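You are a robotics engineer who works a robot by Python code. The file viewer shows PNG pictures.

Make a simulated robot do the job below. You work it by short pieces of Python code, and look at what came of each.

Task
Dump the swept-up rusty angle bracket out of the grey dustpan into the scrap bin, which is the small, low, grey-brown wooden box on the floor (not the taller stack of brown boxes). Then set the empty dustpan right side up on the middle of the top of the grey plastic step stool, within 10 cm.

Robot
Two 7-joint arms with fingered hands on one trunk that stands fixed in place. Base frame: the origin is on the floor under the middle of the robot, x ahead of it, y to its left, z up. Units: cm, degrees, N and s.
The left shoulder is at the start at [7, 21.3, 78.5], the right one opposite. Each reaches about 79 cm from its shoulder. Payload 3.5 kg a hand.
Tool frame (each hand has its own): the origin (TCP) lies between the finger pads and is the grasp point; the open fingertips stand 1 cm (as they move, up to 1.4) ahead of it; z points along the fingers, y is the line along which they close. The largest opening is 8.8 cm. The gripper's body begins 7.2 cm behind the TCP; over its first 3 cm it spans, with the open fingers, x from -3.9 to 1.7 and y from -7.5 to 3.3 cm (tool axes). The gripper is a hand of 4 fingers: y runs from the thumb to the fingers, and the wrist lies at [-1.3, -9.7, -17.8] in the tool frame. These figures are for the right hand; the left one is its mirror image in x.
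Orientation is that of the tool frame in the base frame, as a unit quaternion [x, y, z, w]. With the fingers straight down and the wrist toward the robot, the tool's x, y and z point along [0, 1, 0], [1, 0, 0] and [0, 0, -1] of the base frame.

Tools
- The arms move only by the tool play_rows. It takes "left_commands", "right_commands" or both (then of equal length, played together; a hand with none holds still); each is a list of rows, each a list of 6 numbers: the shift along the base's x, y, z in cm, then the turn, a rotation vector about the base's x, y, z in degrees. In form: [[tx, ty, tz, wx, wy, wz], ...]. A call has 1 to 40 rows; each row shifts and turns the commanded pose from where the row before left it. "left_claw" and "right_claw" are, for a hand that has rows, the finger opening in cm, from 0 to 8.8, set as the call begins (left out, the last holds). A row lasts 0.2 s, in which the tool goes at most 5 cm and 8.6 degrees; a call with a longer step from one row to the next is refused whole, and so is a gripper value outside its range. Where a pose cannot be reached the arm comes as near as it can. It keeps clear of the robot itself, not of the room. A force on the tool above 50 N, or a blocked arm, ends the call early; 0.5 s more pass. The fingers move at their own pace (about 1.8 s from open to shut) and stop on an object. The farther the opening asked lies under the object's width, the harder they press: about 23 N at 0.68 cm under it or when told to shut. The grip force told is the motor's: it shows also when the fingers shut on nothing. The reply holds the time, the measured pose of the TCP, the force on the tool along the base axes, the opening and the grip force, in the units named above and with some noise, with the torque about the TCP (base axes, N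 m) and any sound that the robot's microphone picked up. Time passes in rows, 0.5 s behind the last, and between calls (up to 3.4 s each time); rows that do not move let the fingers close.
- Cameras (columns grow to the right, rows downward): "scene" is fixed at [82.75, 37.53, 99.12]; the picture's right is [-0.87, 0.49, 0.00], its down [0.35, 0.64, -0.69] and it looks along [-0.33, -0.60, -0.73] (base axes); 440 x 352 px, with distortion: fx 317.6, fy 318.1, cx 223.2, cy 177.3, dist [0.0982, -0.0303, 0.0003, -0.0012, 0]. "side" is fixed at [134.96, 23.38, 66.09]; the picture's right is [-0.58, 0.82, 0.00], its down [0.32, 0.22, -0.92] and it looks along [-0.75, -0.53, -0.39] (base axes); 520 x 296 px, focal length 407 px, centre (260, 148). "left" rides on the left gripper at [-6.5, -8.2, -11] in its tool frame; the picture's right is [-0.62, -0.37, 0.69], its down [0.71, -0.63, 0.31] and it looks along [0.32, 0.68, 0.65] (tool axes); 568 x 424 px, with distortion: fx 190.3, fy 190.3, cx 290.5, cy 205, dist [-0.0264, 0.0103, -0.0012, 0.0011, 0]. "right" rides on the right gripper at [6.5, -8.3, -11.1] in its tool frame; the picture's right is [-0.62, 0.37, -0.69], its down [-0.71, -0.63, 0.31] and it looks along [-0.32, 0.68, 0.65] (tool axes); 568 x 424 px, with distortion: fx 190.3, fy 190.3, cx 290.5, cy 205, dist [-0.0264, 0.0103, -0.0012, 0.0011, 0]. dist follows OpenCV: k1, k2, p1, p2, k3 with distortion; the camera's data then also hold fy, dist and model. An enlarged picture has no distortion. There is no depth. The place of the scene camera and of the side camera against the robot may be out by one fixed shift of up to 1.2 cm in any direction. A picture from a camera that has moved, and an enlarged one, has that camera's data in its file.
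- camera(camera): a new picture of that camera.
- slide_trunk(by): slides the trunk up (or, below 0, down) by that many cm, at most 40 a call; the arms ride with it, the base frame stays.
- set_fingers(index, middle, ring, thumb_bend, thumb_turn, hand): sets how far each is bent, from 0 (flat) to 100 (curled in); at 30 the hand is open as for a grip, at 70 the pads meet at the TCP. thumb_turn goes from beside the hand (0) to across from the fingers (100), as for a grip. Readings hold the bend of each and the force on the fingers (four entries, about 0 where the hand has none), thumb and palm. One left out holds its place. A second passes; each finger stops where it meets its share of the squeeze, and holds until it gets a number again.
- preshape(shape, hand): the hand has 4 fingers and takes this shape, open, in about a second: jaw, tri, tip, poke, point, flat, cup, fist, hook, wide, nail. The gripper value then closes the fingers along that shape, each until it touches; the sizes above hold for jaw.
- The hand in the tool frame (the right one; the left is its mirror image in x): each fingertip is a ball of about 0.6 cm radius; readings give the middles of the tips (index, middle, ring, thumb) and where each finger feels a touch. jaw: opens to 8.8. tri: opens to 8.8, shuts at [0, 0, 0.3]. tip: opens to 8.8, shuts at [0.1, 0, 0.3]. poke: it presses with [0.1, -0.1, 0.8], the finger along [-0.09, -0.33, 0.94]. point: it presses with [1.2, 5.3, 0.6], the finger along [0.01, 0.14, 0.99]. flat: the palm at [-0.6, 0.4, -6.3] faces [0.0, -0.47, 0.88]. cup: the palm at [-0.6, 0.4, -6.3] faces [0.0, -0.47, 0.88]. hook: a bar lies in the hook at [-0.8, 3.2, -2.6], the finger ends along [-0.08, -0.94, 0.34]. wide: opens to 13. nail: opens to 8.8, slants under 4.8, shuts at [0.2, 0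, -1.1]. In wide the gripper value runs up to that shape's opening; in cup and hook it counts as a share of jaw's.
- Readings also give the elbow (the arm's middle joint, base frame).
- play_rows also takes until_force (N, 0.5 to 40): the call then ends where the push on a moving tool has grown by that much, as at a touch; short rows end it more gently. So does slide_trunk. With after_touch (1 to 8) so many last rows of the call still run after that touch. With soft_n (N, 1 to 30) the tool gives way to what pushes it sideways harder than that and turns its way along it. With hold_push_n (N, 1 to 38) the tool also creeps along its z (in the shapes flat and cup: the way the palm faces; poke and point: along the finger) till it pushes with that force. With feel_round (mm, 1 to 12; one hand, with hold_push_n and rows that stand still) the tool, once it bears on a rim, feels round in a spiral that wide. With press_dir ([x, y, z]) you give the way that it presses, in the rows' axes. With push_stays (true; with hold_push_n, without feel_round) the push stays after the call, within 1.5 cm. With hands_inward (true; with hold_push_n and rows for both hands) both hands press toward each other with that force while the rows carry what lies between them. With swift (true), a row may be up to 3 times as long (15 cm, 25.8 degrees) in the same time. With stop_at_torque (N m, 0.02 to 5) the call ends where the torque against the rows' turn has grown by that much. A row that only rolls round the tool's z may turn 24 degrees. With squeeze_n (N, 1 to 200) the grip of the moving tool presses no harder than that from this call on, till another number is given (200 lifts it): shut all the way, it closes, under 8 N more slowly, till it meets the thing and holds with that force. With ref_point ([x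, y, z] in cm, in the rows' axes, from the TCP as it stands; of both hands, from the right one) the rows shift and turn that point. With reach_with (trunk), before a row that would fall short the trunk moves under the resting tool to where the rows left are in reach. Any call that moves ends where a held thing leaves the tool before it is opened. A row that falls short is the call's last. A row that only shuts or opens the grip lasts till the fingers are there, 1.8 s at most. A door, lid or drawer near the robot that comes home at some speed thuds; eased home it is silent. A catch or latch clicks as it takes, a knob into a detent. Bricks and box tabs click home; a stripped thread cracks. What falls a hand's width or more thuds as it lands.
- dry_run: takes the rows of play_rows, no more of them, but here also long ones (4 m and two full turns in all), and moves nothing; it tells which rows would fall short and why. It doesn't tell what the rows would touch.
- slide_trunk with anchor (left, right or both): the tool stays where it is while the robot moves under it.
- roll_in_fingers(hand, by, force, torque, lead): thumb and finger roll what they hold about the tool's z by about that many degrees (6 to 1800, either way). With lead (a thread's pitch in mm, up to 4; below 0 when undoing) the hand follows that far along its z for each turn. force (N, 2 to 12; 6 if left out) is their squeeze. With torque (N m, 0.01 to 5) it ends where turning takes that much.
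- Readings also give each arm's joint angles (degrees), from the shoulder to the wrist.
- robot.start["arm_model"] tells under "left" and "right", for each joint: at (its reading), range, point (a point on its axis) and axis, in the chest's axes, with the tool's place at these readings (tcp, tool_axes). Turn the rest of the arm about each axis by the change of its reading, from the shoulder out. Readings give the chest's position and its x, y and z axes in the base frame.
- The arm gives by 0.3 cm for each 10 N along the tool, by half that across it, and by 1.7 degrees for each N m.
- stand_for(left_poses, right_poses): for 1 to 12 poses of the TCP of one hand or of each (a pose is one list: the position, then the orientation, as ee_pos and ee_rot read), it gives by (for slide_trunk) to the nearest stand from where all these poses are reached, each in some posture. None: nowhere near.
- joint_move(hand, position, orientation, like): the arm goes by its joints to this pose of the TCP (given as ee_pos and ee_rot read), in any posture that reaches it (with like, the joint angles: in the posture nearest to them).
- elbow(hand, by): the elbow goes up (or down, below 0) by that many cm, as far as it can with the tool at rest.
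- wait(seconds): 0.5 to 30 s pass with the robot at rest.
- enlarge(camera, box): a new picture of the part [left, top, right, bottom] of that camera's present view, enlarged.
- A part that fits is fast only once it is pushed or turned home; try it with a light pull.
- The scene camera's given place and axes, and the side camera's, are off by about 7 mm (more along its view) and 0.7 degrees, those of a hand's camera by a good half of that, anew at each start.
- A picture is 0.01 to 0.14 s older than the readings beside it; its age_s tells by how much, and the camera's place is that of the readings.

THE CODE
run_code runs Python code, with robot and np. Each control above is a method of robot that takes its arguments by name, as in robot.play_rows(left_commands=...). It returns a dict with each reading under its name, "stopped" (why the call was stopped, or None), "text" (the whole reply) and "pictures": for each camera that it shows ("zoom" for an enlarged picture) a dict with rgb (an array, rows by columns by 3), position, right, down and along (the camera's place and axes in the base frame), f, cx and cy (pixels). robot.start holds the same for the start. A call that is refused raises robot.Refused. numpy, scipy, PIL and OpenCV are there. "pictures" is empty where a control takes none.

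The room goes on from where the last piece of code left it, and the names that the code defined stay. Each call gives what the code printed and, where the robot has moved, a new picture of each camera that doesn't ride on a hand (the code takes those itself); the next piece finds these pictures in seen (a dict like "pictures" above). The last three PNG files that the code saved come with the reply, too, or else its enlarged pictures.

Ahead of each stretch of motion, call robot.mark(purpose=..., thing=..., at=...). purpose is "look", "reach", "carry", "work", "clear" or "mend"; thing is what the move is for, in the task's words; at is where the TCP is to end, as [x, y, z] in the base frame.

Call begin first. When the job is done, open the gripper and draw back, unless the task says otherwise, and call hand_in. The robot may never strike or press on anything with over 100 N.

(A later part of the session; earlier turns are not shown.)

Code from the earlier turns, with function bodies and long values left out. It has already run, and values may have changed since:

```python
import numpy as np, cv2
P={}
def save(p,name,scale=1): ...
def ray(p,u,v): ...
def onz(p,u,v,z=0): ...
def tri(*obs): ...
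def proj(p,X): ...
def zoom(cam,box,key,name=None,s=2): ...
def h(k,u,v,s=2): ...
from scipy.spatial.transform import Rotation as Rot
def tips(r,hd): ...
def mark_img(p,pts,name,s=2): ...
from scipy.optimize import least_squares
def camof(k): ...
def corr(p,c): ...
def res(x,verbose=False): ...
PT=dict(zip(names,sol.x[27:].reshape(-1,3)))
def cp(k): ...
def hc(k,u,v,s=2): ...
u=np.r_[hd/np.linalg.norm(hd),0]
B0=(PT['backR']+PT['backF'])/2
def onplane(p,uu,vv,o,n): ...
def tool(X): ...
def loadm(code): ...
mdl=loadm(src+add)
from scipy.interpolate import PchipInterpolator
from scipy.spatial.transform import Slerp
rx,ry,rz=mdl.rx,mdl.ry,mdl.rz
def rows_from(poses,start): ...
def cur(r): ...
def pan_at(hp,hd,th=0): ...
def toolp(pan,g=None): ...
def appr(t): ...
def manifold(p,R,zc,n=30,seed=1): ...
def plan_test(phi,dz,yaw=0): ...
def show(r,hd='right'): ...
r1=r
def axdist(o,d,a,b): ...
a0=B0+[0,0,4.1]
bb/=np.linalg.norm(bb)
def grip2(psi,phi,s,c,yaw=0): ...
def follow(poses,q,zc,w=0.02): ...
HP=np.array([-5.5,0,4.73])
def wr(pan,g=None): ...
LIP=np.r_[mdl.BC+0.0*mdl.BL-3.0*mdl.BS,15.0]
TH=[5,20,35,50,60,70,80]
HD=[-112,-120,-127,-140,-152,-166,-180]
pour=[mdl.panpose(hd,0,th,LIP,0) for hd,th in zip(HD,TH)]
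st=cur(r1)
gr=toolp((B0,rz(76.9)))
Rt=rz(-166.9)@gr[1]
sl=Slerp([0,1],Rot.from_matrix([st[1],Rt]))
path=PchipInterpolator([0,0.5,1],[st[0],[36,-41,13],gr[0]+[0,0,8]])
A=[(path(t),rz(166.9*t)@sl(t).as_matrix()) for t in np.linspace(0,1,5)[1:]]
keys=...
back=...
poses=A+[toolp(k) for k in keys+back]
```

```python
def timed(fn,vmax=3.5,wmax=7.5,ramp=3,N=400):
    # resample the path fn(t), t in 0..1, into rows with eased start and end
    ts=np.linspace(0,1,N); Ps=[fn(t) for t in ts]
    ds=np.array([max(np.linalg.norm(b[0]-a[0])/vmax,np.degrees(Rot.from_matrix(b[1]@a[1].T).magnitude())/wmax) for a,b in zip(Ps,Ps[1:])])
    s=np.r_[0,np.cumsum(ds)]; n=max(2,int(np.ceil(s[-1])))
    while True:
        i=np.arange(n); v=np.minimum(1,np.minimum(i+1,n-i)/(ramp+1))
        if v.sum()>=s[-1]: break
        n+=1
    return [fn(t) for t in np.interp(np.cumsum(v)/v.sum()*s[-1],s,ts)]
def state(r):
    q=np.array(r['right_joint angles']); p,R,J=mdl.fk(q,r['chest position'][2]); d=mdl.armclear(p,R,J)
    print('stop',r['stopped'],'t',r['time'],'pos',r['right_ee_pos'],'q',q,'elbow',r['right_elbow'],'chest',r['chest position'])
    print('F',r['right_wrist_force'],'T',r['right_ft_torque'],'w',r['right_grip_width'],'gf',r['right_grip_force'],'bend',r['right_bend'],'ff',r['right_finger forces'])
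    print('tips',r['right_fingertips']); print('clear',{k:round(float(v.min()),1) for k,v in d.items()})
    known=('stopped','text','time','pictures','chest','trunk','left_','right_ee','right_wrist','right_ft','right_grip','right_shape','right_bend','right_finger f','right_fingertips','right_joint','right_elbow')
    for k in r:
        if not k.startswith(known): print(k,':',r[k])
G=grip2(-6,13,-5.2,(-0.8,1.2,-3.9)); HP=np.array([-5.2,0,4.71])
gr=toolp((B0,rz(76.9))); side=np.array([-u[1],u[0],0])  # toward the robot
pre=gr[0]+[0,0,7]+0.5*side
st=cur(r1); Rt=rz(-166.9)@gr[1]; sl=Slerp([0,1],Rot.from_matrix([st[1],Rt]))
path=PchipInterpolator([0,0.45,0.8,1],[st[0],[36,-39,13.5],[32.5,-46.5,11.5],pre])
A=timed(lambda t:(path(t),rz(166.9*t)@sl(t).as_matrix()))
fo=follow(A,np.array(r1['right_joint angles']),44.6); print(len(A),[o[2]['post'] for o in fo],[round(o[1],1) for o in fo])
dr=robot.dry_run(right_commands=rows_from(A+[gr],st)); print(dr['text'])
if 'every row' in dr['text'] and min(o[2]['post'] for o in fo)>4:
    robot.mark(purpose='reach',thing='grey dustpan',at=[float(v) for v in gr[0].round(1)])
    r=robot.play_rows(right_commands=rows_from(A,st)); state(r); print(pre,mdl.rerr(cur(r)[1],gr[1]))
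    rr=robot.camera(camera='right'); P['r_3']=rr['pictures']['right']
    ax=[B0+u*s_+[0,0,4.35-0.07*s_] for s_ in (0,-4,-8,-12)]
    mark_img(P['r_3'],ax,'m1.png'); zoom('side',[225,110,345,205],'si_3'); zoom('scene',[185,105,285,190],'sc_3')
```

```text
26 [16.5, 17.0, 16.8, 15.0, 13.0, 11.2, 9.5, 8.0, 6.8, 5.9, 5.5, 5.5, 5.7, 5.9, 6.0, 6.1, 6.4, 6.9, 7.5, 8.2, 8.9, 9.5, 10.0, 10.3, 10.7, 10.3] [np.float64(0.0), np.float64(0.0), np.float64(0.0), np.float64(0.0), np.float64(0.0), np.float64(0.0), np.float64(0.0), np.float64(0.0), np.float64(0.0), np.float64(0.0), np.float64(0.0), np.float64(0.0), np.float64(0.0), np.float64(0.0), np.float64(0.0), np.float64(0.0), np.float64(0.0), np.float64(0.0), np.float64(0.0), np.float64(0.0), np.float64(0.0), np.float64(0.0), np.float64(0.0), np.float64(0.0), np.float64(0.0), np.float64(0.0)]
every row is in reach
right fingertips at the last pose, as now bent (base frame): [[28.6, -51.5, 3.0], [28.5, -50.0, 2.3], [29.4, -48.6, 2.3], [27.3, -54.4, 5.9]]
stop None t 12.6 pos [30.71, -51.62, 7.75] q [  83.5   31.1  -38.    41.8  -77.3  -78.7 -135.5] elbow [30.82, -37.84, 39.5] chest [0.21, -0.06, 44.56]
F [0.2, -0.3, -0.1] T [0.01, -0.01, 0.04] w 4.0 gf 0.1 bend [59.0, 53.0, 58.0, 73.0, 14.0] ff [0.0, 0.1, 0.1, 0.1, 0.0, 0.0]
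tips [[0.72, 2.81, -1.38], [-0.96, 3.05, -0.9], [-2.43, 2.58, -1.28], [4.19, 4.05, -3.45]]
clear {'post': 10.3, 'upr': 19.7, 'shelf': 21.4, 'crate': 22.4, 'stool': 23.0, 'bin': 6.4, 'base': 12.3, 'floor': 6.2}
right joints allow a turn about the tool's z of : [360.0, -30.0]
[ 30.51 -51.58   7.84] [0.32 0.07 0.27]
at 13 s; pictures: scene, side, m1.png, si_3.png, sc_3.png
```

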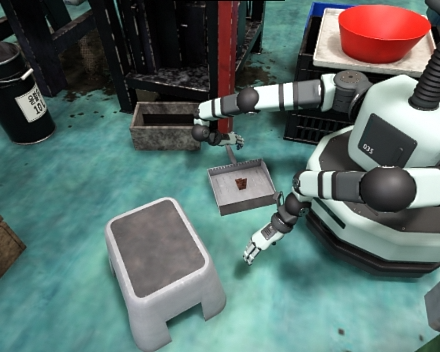

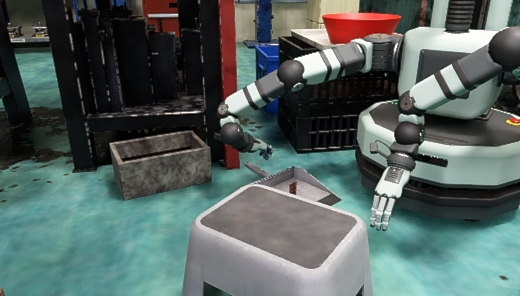

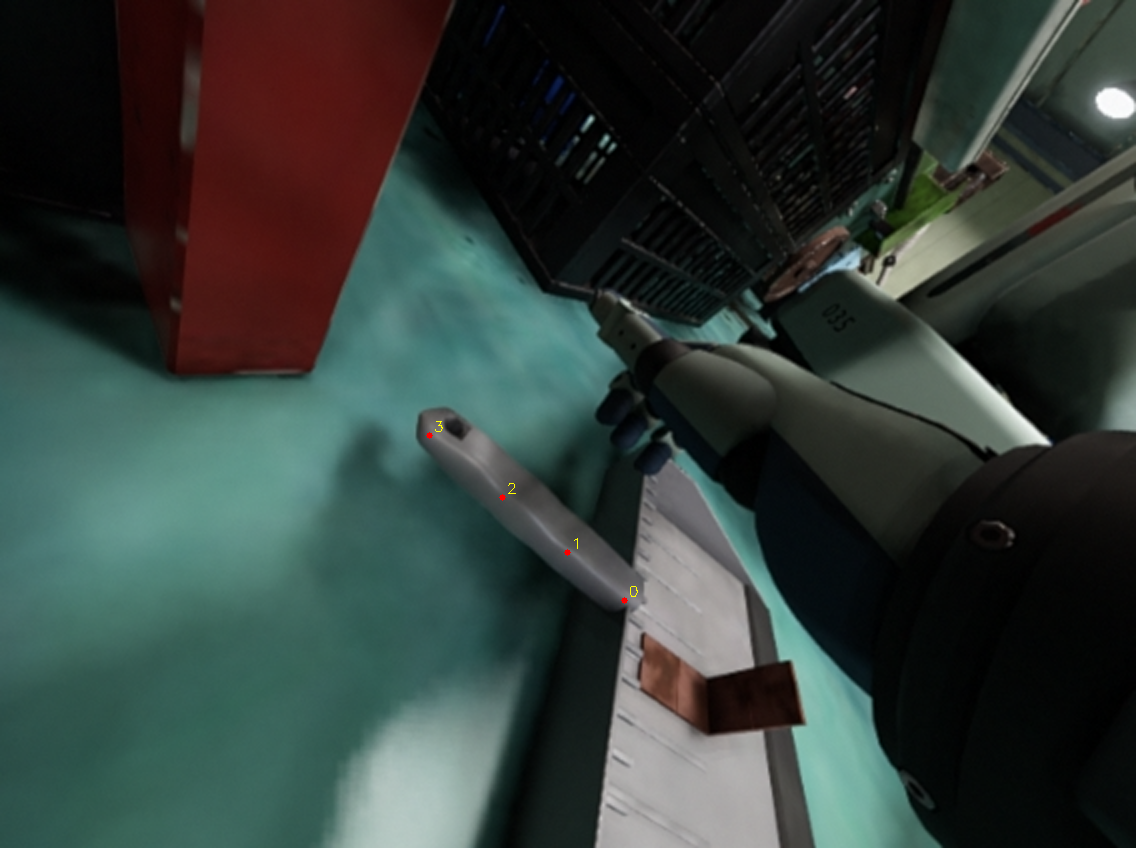

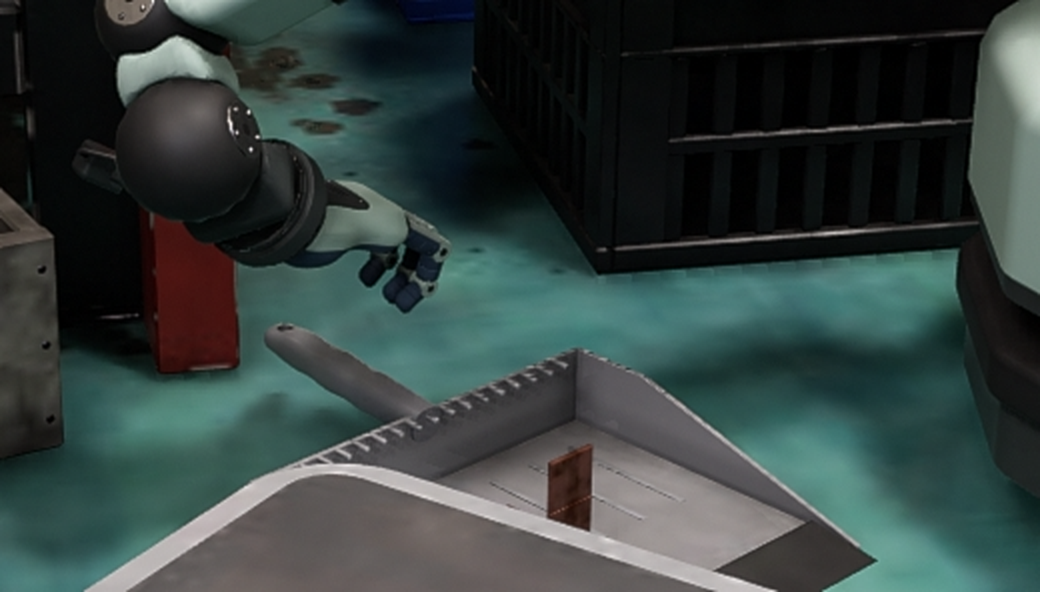

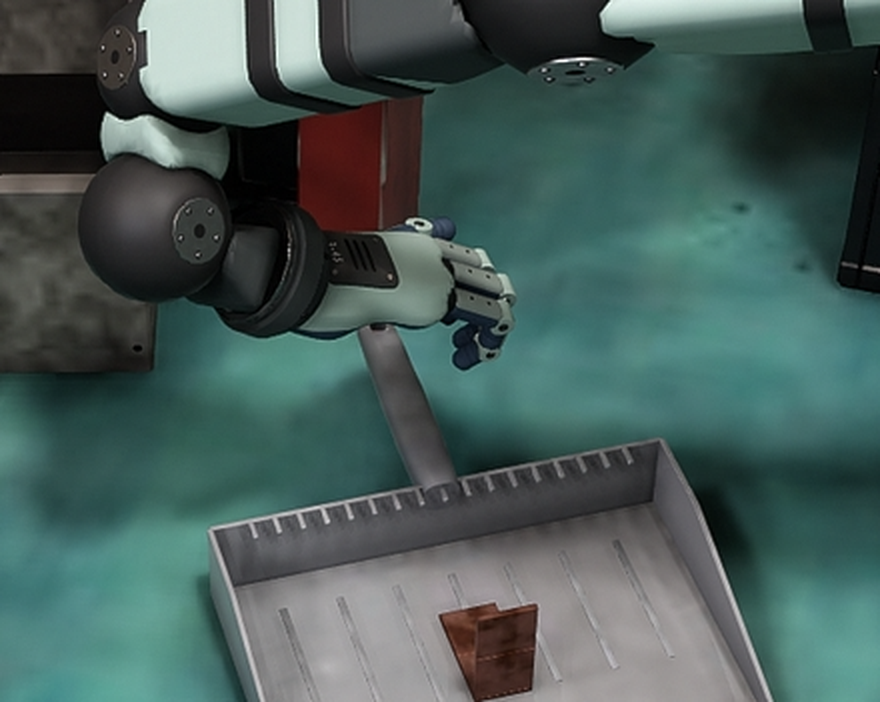

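```python
st=cur(r)
path=PchipInterpolator([0,0.7,1],[st[0],gr[0]+[0,0,1.8]+0.45*side,gr[0]])
sl=Slerp([0,1],Rot.from_matrix([st[1],gr[1]]))
A=timed(lambda t:(path(t),sl(t).as_matrix()),vmax=1.0,ramp=1)
robot.mark(purpose='reach',thing='grey dustpan',at=[float(v) for v in gr[0].round(1)])
r=robot.play_rows(right_commands=rows_from(A,st),until_force=4); state(r); print(gr[0],mdl.rerr(cur(r)[1],gr[1]))
zoom('right',[200,110,440,330],'r_4'); zoom('side',[232,140,302,190],'si_4'); zoom('scene',[205,130,260,180],'sc_4')
```

```text
stop None t 15.8 pos [30.68, -51.69, 1.1] q [  71.9   33.5  -21.8   31.6  -54.5  -85.  -149.5] elbow [29.02, -38.37, 34.25] chest [0.16, 0.0, 44.55]
F [-1.0, 0.2, 3.2] T [-0.07, 0.02, 0.01] w 4.0 gf 0.1 bend [59.0, 53.0, 58.0, 73.0, 13.0] ff [0.0, 0.1, 0.1, 0.0, 3.1, 0.0]
tips [[0.72, 2.81, -1.38], [-0.96, 3.05, -0.9], [-2.43, 2.58, -1.28], [4.25, 4.12, -3.47]]
clear {'post': 10.3, 'upr': 19.8, 'shelf': 21.4, 'crate': 22.0, 'stool': 22.8, 'bin': 4.2, 'base': 9.9, 'floor': -0.5}
right_touch : [None, None, None, [3.71, 2.17, -3.85]]
right joints allow a turn about the tool's z of : [360.0, -20.0]
[ 31.   -51.69   0.84] [-0.13  0.32 -0.26]
at 16 s; pictures: scene, side, r_4.png, si_4.png, sc_4.png
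```

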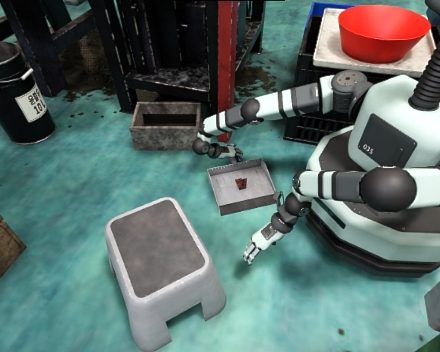

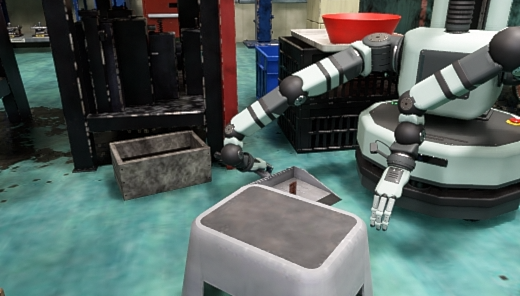

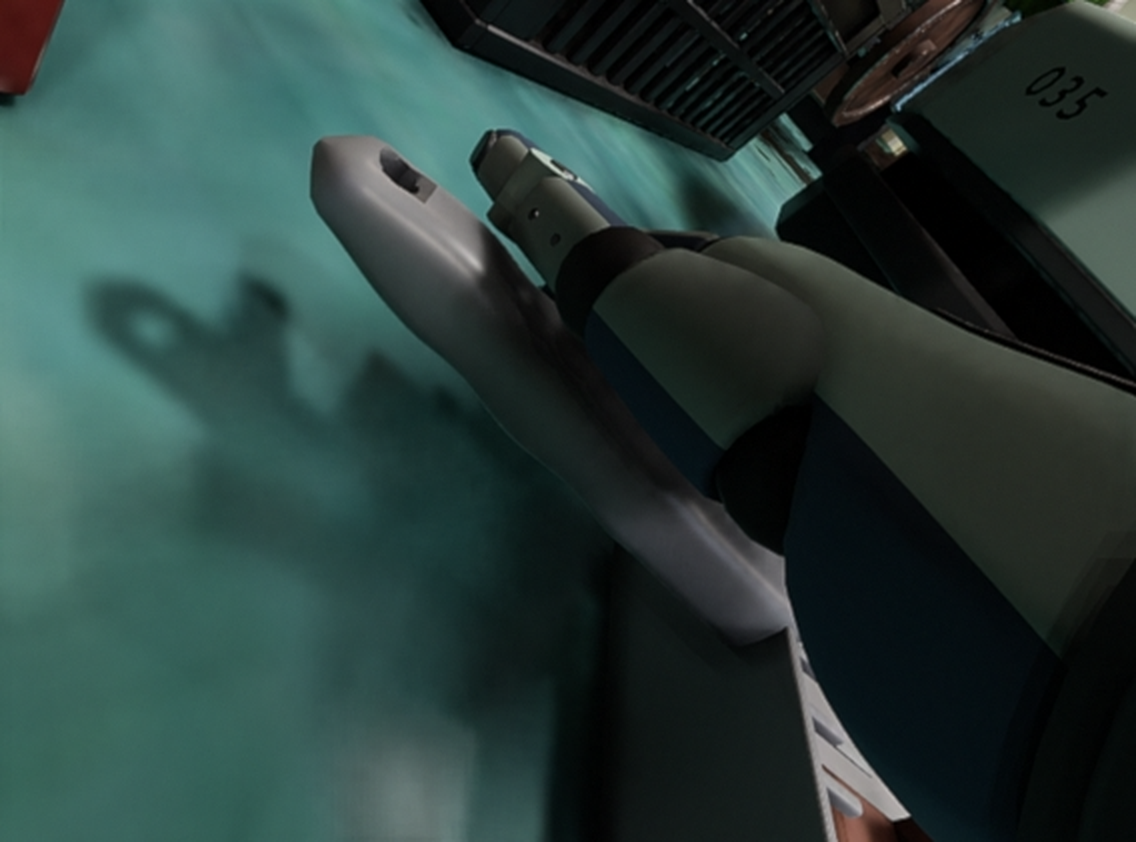

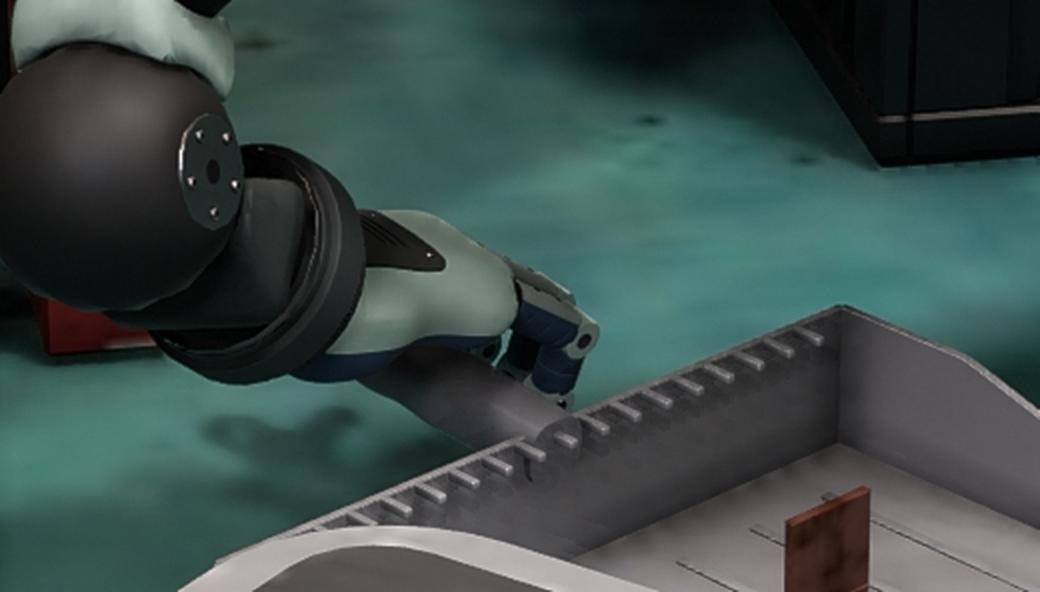

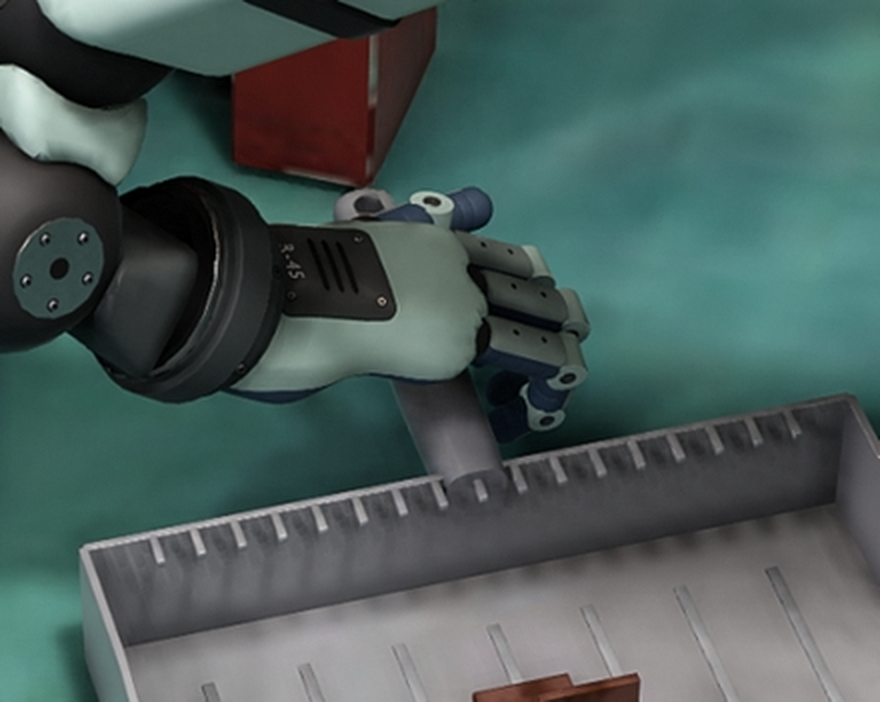

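```python
r4=r
r=robot.play_rows(right_commands=[[0]*6]*3,right_claw=0); state(r)
zoom('right',[200,110,440,330],'r_5'); zoom('side',[232,140,352,215],'si_5'); zoom('scene',[195,125,295,220],'sc_5')
```

```text
stop None t 17.3 pos [30.65, -51.63, 0.98] q [  71.8   33.5  -21.8   31.6  -54.6  -84.7 -149.5] elbow [28.96, -38.44, 34.39] chest [0.17, -0.01, 44.54]
F [-0.8, -0.5, -0.4] T [-0.01, 0.0, 0.0] w 2.07 gf 23.0 bend [77.0, 83.0, 78.0, 76.0, 13.0] ff [0.0, 0.4, 0.0, 0.0, 0.1, 0.0]
tips [[0.59, 1.27, -2.37], [-0.88, 0.71, -3.04], [-2.35, 0.82, -2.56], [3.89, 4.23, -3.58]]
clear {'post': 10.3, 'upr': 19.8, 'shelf': 21.4, 'crate': 22.0, 'stool': 22.9, 'bin': 4.2, 'base': 9.9, 'floor': -0.6}
right_mean force : [-0.48, 0.2, 0.84]
right_touch : [None, [-0.61, -0.11, -3.02], None, None]
right joints allow a turn about the tool's z of : [360.0, -20.0]
at 17 s; pictures: scene, side, r_5.png, si_5.png, sc_5.png
```

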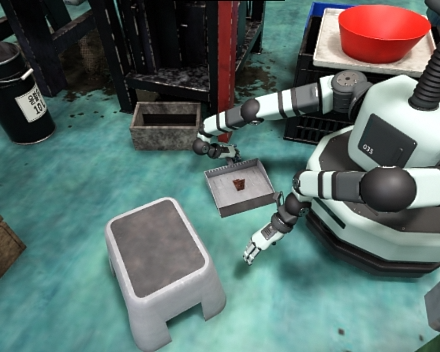

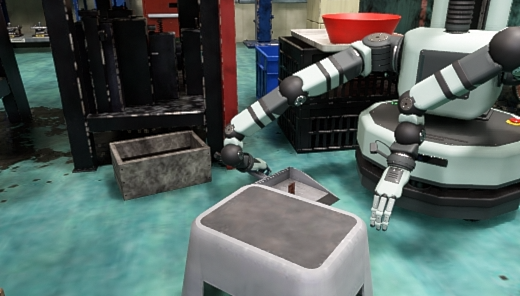

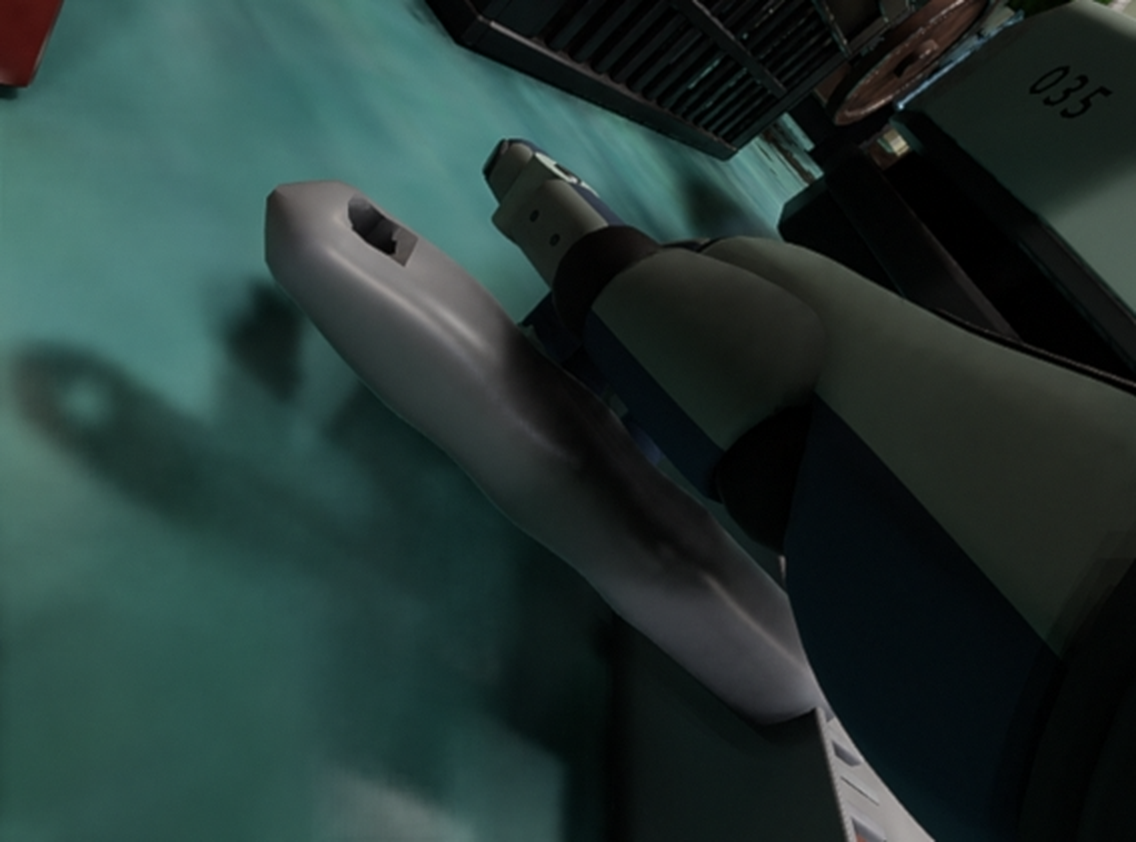

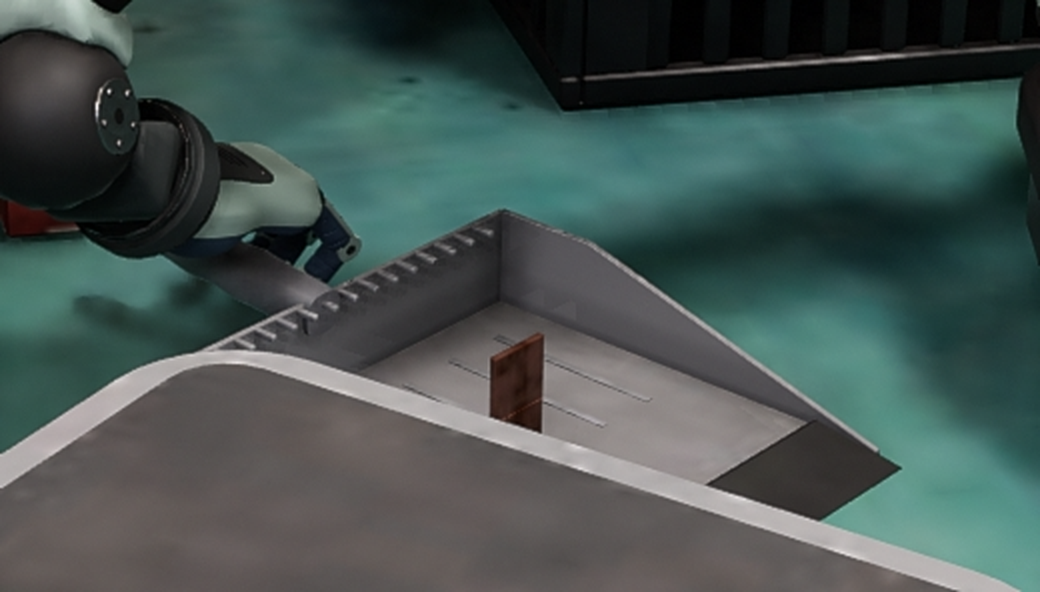

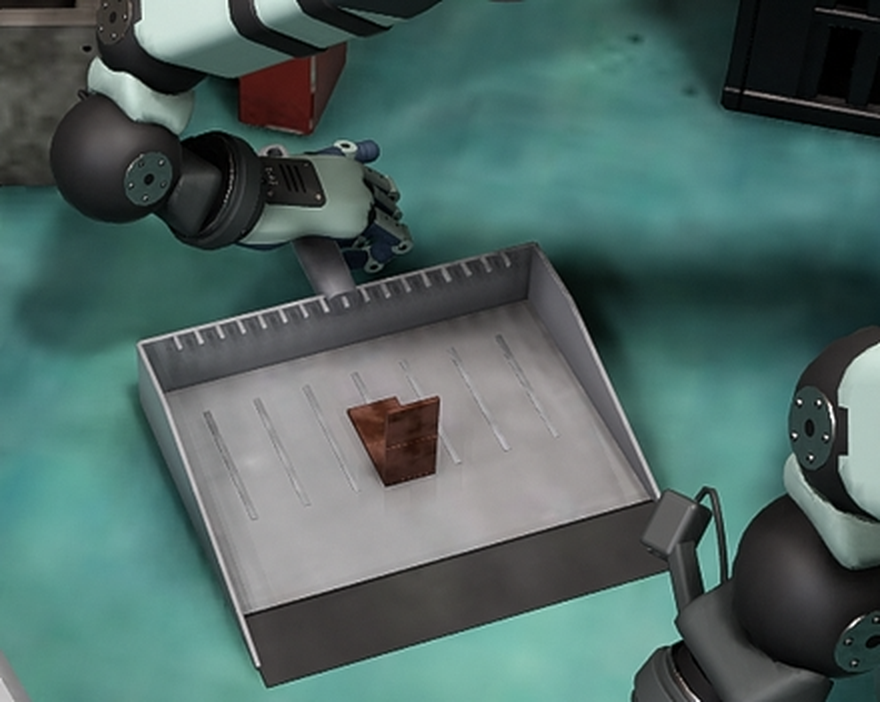

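```python
r5=r
r=robot.wait(seconds=0.5); state(r); r5b=r
print('si_4 expected bracket top',((proj(cp('si_4'),[PT['brF'],PT['brR'],PT['backR']])+.5)*2-.5).round(0),'seen (787,520),(866,488),(841,306)')
zoom('right',[200,110,440,330],'r_6'); zoom('side',[232,140,352,215],'si_6'); zoom('scene',[195,125,295,220],'sc_6')
```

```text
stop None t 17.8 pos [30.65, -51.64, 0.98] q [  71.9   33.5  -21.8   31.6  -54.7  -84.7 -149.5] elbow [28.96, -38.44, 34.39] chest [0.17, -0.01, 44.54]
F [-0.5, -0.4, 0.1] T [-0.03, 0.0, 0.0] w 1.53 gf 22.9 bend [81.0, 87.0, 82.0, 79.0, 13.0] ff [0.0, 0.5, 0.1, 0.0, 0.0, 0.0]
tips [[0.65, 0.84, -2.82], [-0.81, 0.47, -3.53], [-2.3, 0.4, -3.02], [3.43, 4.32, -3.52]]
clear {'post': 10.4, 'upr': 19.8, 'shelf': 21.5, 'crate': 22.0, 'stool': 22.8, 'bin': 4.2, 'base': 9.9, 'floor': -0.6}
right_mean force : [-0.45, 0.0, 0.29]
right_touch : [None, [-1.2, -0.02, -3.65], None, None]
si_4 expected bracket top [[789. 520.]
 [870. 492.]
 [843. 307.]] seen (787,520),(866,488),(841,306)
at 18 s; pictures: scene, side, r_6.png, si_6.png, sc_6.png
```

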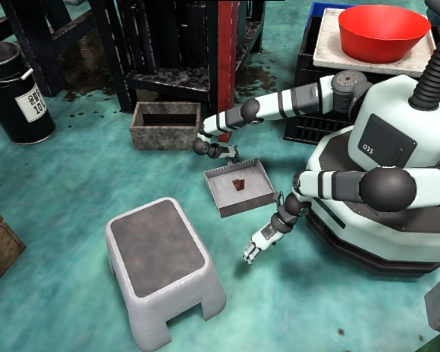

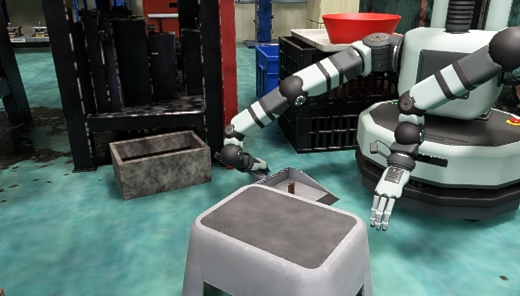

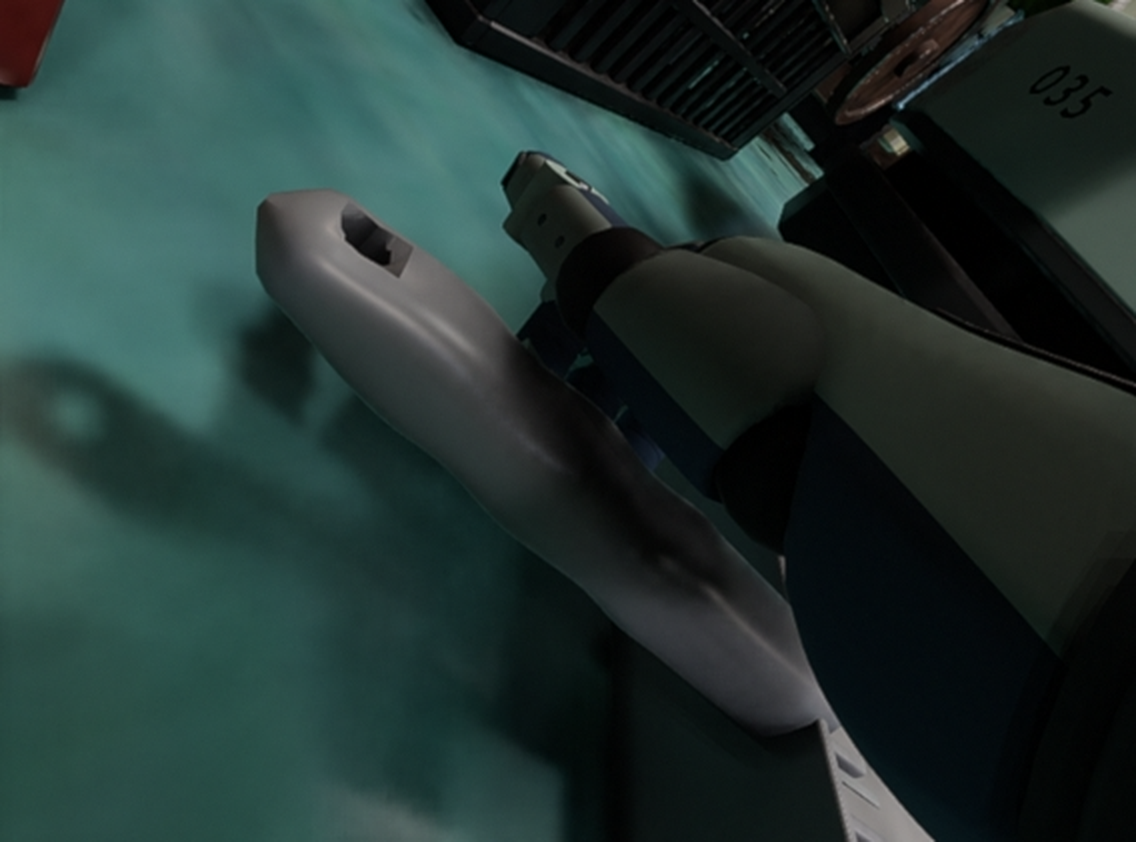

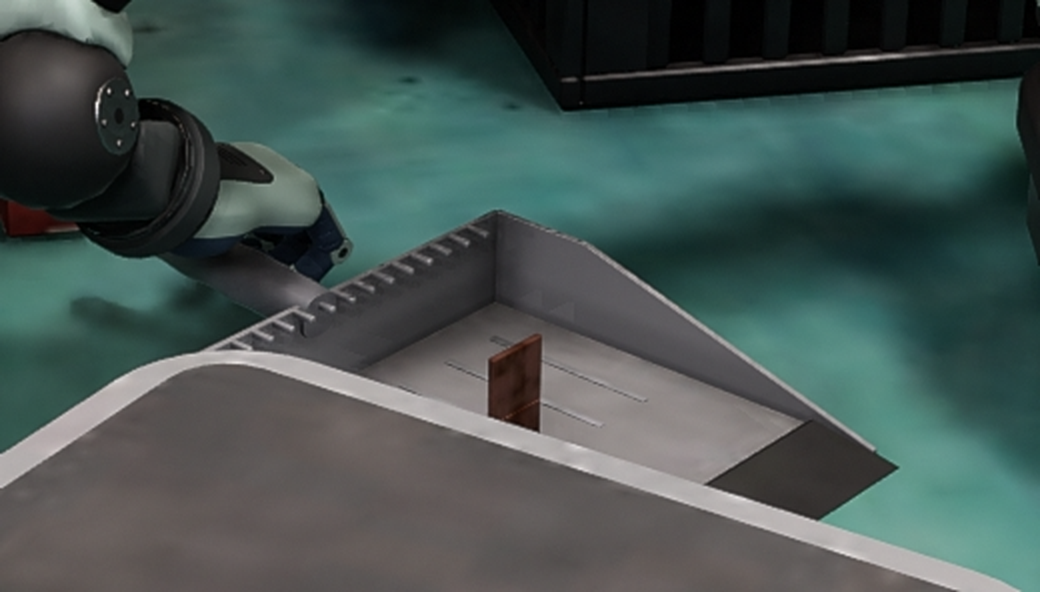

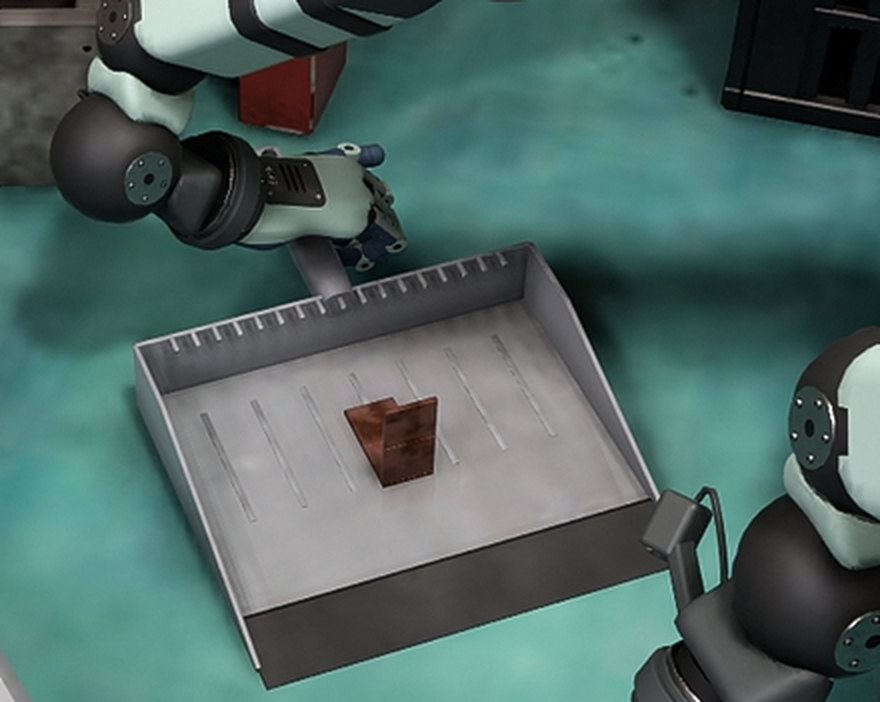

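```python
PM={'backR':[0,12.12,4.75],'backF':[0,-12.12,4.75],'lipR':[21.5,12.1,0.1],'lipF':[21.5,-12.1,0.1],'hole':[-11.35,0,5.9]}
def fitpan(obs,p0,R0,flat=False):
    def f(x):
        if flat: R=rz(x[5])@R0; p=p0+[x[0],x[1],0]
        else: R=Rot.from_rotvec(np.radians(x[3:])).as_matrix()@R0; p=p0+x[:3]
        out=[]
        for n_,k,uu,vv in obs:
            o,d=ray(*hc(k,uu,vv)); w=p+R@np.array(PM[n_] if isinstance(n_,str) else n_)-o; out+=list(w-d*(w@d))
        return np.r_[out,1e-4*x]
    s=least_squares(f,np.zeros(6)); x=s.x
    if flat: R=rz(x[5])@R0; p=p0+[x[0],x[1],0]
    else: R=Rot.from_rotvec(np.radians(x[3:])).as_matrix()@R0; p=p0+x[:3]
    print('pan',p,'yaw,pitch,roll',Rot.from_matrix(R).as_euler('ZYX',degrees=True),'res',np.linalg.norm(s.fun[:-6].reshape(-1,3),axis=1))
    return p,R
pan1=fitpan([('backF','sc_6',135,346),('backR','sc_6',531,242),('backR','si_6',499,210),('lipF','sc_6',266,689),('lipR','si_6',898,467),('hole','r_6',375,240)],B0,rz(76.9),flat=True)
st=cur(r5b)
print('handle in tool',[(st[1].T@(pan1[0]+pan1[1]@[s_,0,4.35-0.07*s_]-st[0])).round(2) for s_ in (-2,-5.2,-9.7)])
for phi in (10,7,4):
    g=grip2(-7,phi,-5.2,(-0.8,2.3,-3.65)); gp=toolp(pan1,g); print(phi,gp[0],wr(pan1,g)[:2],robot.dry_run(right_commands=rows_from([gp],st))['text'])
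robot.mark(purpose='mend',thing='grey dustpan',at=[float(v) for v in gp[0].round(1)])
r=robot.play_rows(right_commands=[[0]*6],right_claw=8.8); state(r)
r=robot.set_fingers(thumb_turn=0,hand='right'); state(r)
zoom('right',[200,110,440,330],'r_7'); zoom('scene',[205,130,260,180],'sc_7')
```

```text
pan [ 33.93 -45.25   0.  ] yaw,pitch,roll [81.03  0.    0.  ] res [0.08 0.09 0.09 0.02 0.13 0.52]
handle in tool [array([-4.25, -0.96, -4.65]), array([-1.06, -1.19, -4.36]), array([ 3.42, -1.52, -3.97])]
10 [ 34.51 -52.14   0.94] (array([ 47.7, -49.6,  16.2]), 57.2) every row is in reach
right fingertips at the last pose, as now bent (base frame): [[34.4, -52.2, 3.9], [35.0, -50.7, 4.2], [35.2, -49.3, 3.5], [30.7, -54.1, 5.8]]
7 [ 34.71 -52.16   1.03] (array([ 47. , -49.5,  16.9]), 56.3) every row is in reach
right fingertips at the last pose, as now bent (base frame): [[34.4, -52.1, 3.9], [35.0, -50.7, 4.3], [35.3, -49.3, 3.6], [30.6, -54.1, 5.7]]
4 [ 34.91 -52.18   1.13] (array([ 46.4, -49.3,  17.6]), 55.4) every row is in reach
right fingertips at the last pose, as now bent (base frame): [[34.5, -52.1, 4.0], [35.0, -50.7, 4.4], [35.3, -49.3, 3.7], [30.6, -54.1, 5.6]]
stop None t 18.9 pos [30.67, -51.63, 0.99] q [  71.9   33.4  -21.8   31.6  -54.6  -84.7 -149.5] elbow [29.06, -38.05, 34.22] chest [0.17, -0.01, 44.54]
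F [0.0, 0.0, -0.5] T [-0.01, -0.01, -0.05] w 4.01 gf 0.1 bend [60.0, 53.0, 58.0, 75.0, 13.0] ff [0.1, 0.0, 0.2, 0.1, 0.1, 0.1]
tips [[0.75, 2.79, -1.45], [-0.78, 3.1, -0.83], [-2.44, 2.61, -1.32], [4.15, 3.97, -3.53]]
clear {'post': 10.4, 'upr': 19.9, 'shelf': 21.6, 'crate': 22.0, 'stool': 22.7, 'bin': 4.3, 'base': 9.9, 'floor': -0.6}
right_mean force : [-0.13, 0.12, -0.26]
right joints allow a turn about the tool's z of : [360.0, -20.0]
stop None t 19.8 pos [30.66, -51.63, 0.99] q [  71.9   33.5  -21.8   31.6  -54.6  -84.7 -149.5] elbow [28.95, -38.37, 34.53] chest [0.17, -0.01, 44.54]
F [0.4, 0.3, -0.3] T [-0.01, -0.01, 0.01] w 3.21 gf 0.0 bend [60.0, 53.0, 58.0, 76.0, 10.0] ff [0.0, 0.0, 0.0, 0.0, 0.0, 0.1]
tips [[0.75, 2.79, -1.45], [-0.84, 3.05, -0.9], [-2.44, 2.61, -1.32], [4.27, 4.32, -3.96]]
clear {'post': 10.3, 'upr': 19.8, 'shelf': 21.5, 'crate': 22.0, 'stool': 22.8, 'bin': 4.2, 'base': 9.9, 'floor': -0.6}
right_mean force : [0.01, 0.21, 0.14]
at 20 s; pictures: scene, side, r_7.png, sc_7.png
```

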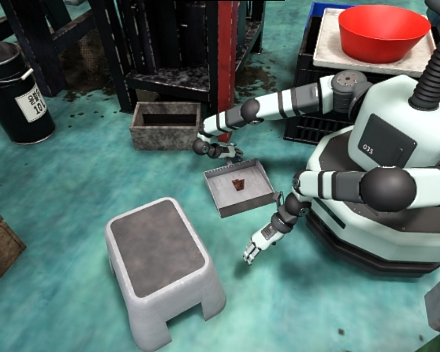

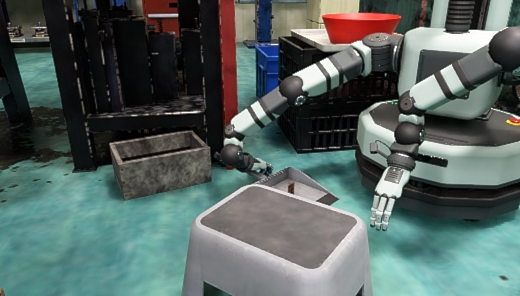

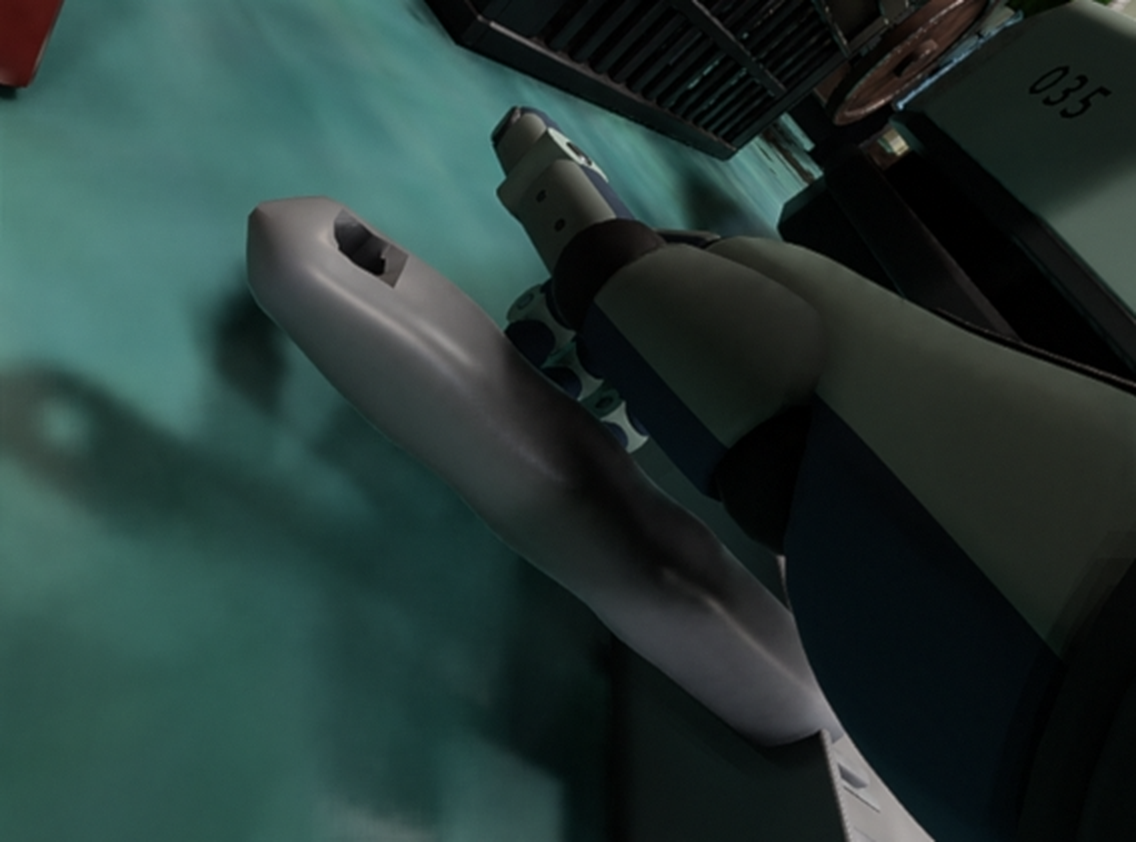

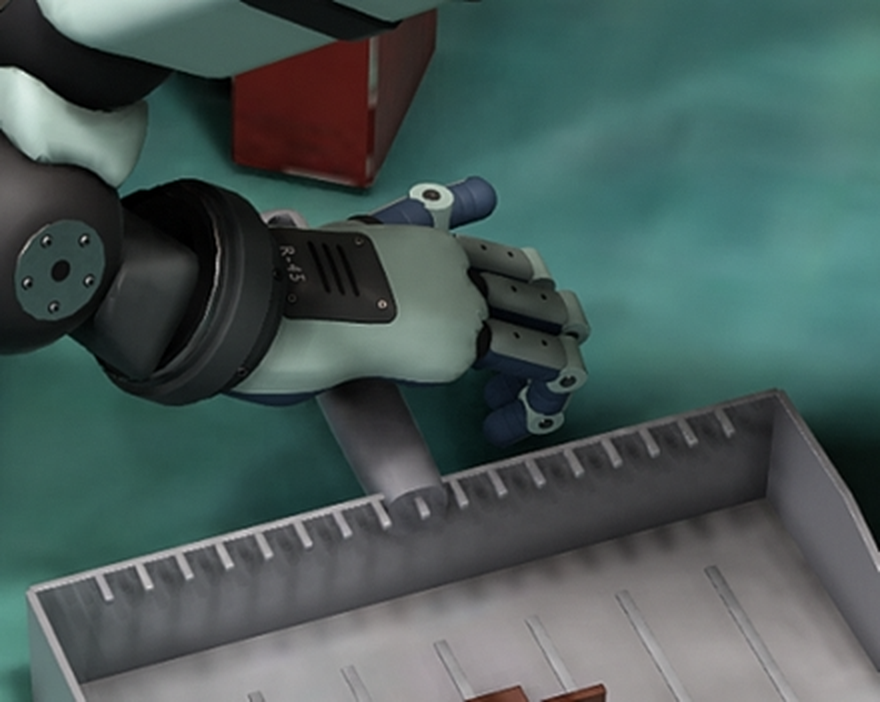

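```python
r7=r
pan1=fitpan([('backF','sc_7',27,591),('backR','sc_7',779,390),('lipF','sc_6',265,689),('lipR','si_6',896,467)],*pan1,flat=True)
def grip3(c,dirn,s,wang):
    d=np.array(dirn,float); d/=np.linalg.norm(d); e=np.array([-1,0,0.07]); e/=np.linalg.norm(e)
    w=np.array([-1.3,-9.7,-17.8])-c; w-=d*(w@d); w/=np.linalg.norm(w)
    up=np.array([0.07,0,1]); up/=np.linalg.norm(up); wp=np.cos(np.radians(wang))*up+np.sin(np.radians(wang))*np.array([0,-1,0])
    R=np.c_[e,wp,np.cross(e,wp)]@np.c_[d,w,np.cross(d,w)].T
    return np.array([s,0,4.35-0.07*s])-R@np.array(c),R
st=cur(r7)
for wang in (51,47,43):
    g=grip3(np.array([-0.8,2.25,-3.57]),[1,-0.22,0.165],-5.2,wang); gp=toolp(pan1,g)
    tipz=(gp[0]+np.array(r7['right_fingertips'])@gp[1].T)[:,2]; cam=gp[0]+gp[1]@[6.5,-8.9,-11.8]
    print(wang,gp[0],wr(pan1,g)[:2],'tips z',tipz,'cam',cam,mdl.sd(cam[None],mdl.BOX['bin']))
    print([wr(k,g)[1:3] for k in pour])
    print(robot.dry_run(right_commands=rows_from([gp]+[toolp(k,g) for k in keys[1:]],st))['text'].split('\n')[0])
mark_img(cp('sc_7'),np.vstack([tips(r7,'right'),[pan1[0]+pan1[1]@[s_,0,4.35-0.07*s_] for s_ in (0,-3,-12)]]),'m1.png')
```

```text
pan [ 34.19 -45.38   0.  ] yaw,pitch,roll [81.61  0.    0.  ] res [0.05 0.03 0.07 0.02]
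51 [ 34.42 -52.76   1.19] (array([ 47.9, -51.6,  16.4]), 58.2) tips z [3.18 2.28 2.19 6.73] cam [ 43.29 -59.61  12.81] [6.51]
[(48.8, 21.3), (51.5, 18.9), (53.9, 15.0), (56.0, 11.3), (56.1, 9.4), (54.7, 8.1), (52.0, 7.9)]
every row is in reach
47 [ 34.67 -52.79   1.29] (array([ 47. , -51.4,  17.3]), 57.1) tips z [3.1  2.19 2.16 6.52] cam [ 42.75 -59.47  13.57] [6.43]
[(49.4, 21.3), (52.3, 18.7), (54.8, 14.6), (56.9, 10.6), (56.8, 8.5), (55.1, 7.1), (52.2, 6.7)]
every row is in reach
43 [ 34.92 -52.82   1.4 ] (array([ 46.1, -51.2,  18.3]), 55.9) tips z [3.03 2.12 2.15 6.32] cam [ 42.15 -59.33  14.28] [6.41]
[(50.1, 21.4), (53.2, 18.6), (55.8, 14.2), (57.8, 10.1), (57.6, 7.7), (55.7, 6.1), (52.4, 5.5)]
every row is in reach
at 20 s; pictures: scene, side, m1.png
```

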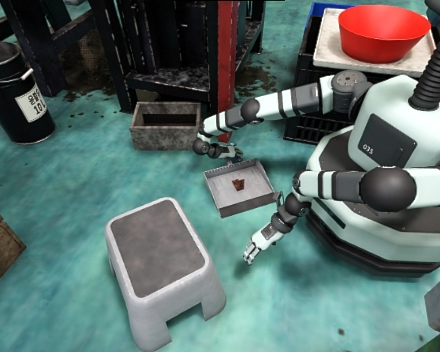

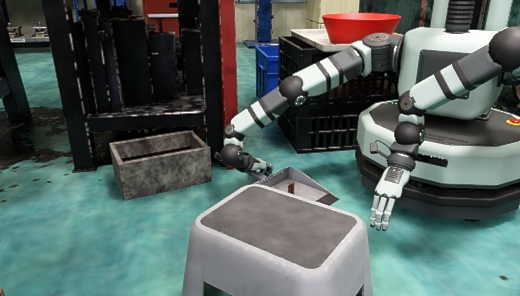

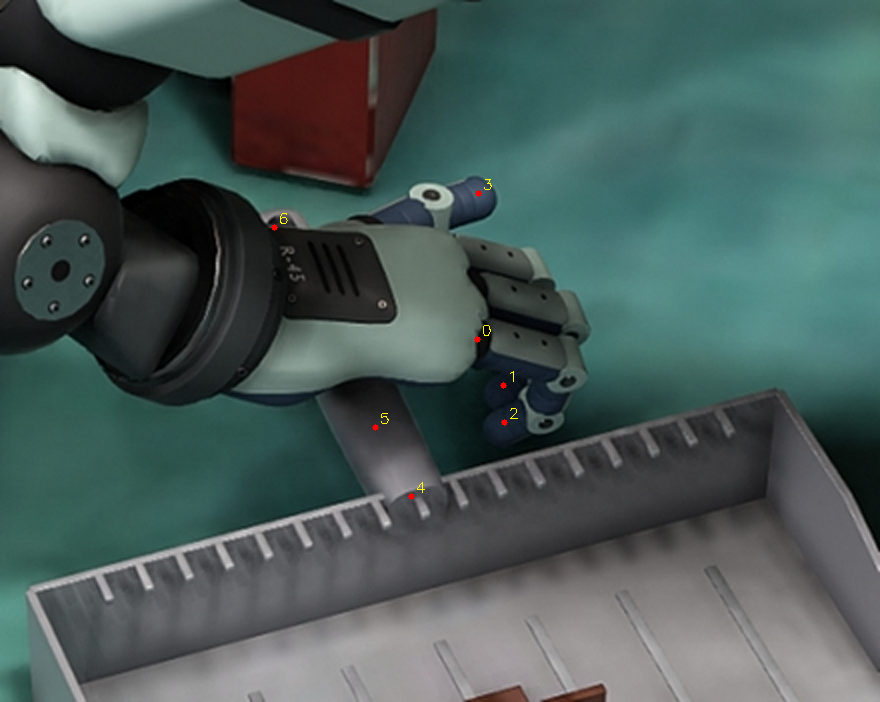

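```python
G=grip3(np.array([-0.8,2.25,-3.57]),[1,-0.22,0.165],-5.2,49.5); gr=toolp(pan1)
sl=Slerp([0,1],Rot.from_matrix([st[1],gr[1]]))
A=timed(lambda t:(st[0]+(gr[0]-st[0])*t,sl(t).as_matrix()),vmax=0.8,wmax=4,ramp=1)
robot.mark(purpose='mend',thing='grey dustpan',at=[float(v) for v in gr[0].round(1)])
r=robot.play_rows(right_commands=rows_from(A,st),until_force=4); state(r); print(gr[0],mdl.rerr(cur(r)[1],gr[1])); r8=r
zoom('right',[200,110,440,330],'r_8'); zoom('side',[225,135,305,195],'si_8'); zoom('scene',[200,130,260,185],'sc_8')
mark_img(cp('sc_8'),np.vstack([tips(r8,'right'),[pan1[0]+pan1[1]@np.array(x) for x in ([0,0,4.35],[-3,0,4.56],PM['hole'],PM['backR'],PM['backF'])]]),'sc_8.png')
```

```text
stop None t 22.1 pos [34.6, -52.78, 1.18] q [  70.    34.3  -12.8   23.2  -37.5  -89.9 -154.8] elbow [28.6, -38.65, 33.79] chest [0.16, -0.01, 44.54]
F [-1.1, -0.9, 1.0] T [0.08, -0.04, 0.05] w 3.21 gf 1.0 bend [60.0, 53.0, 58.0, 76.0, 10.0] ff [0.0, 0.0, 1.0, 0.0, 0.0, 0.0]
tips [[0.75, 2.79, -1.45], [-0.84, 3.05, -0.9], [-2.32, 2.55, -1.31], [4.27, 4.32, -3.96]]
clear {'post': 10.9, 'upr': 20.6, 'shelf': 22.2, 'crate': 21.9, 'stool': 21.7, 'bin': 4.4, 'base': 9.4, 'floor': 0.1}
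right_touch : [None, None, [-2.77, 3.42, -4.71], None]
right joints allow a turn about the tool's z of : [300.0, -50.0]
[ 34.52 -52.77   1.22] [-0.04 -0.1   0.17]
at 22 s; pictures: scene, side, r_8.png, si_8.png, sc_8.png
```

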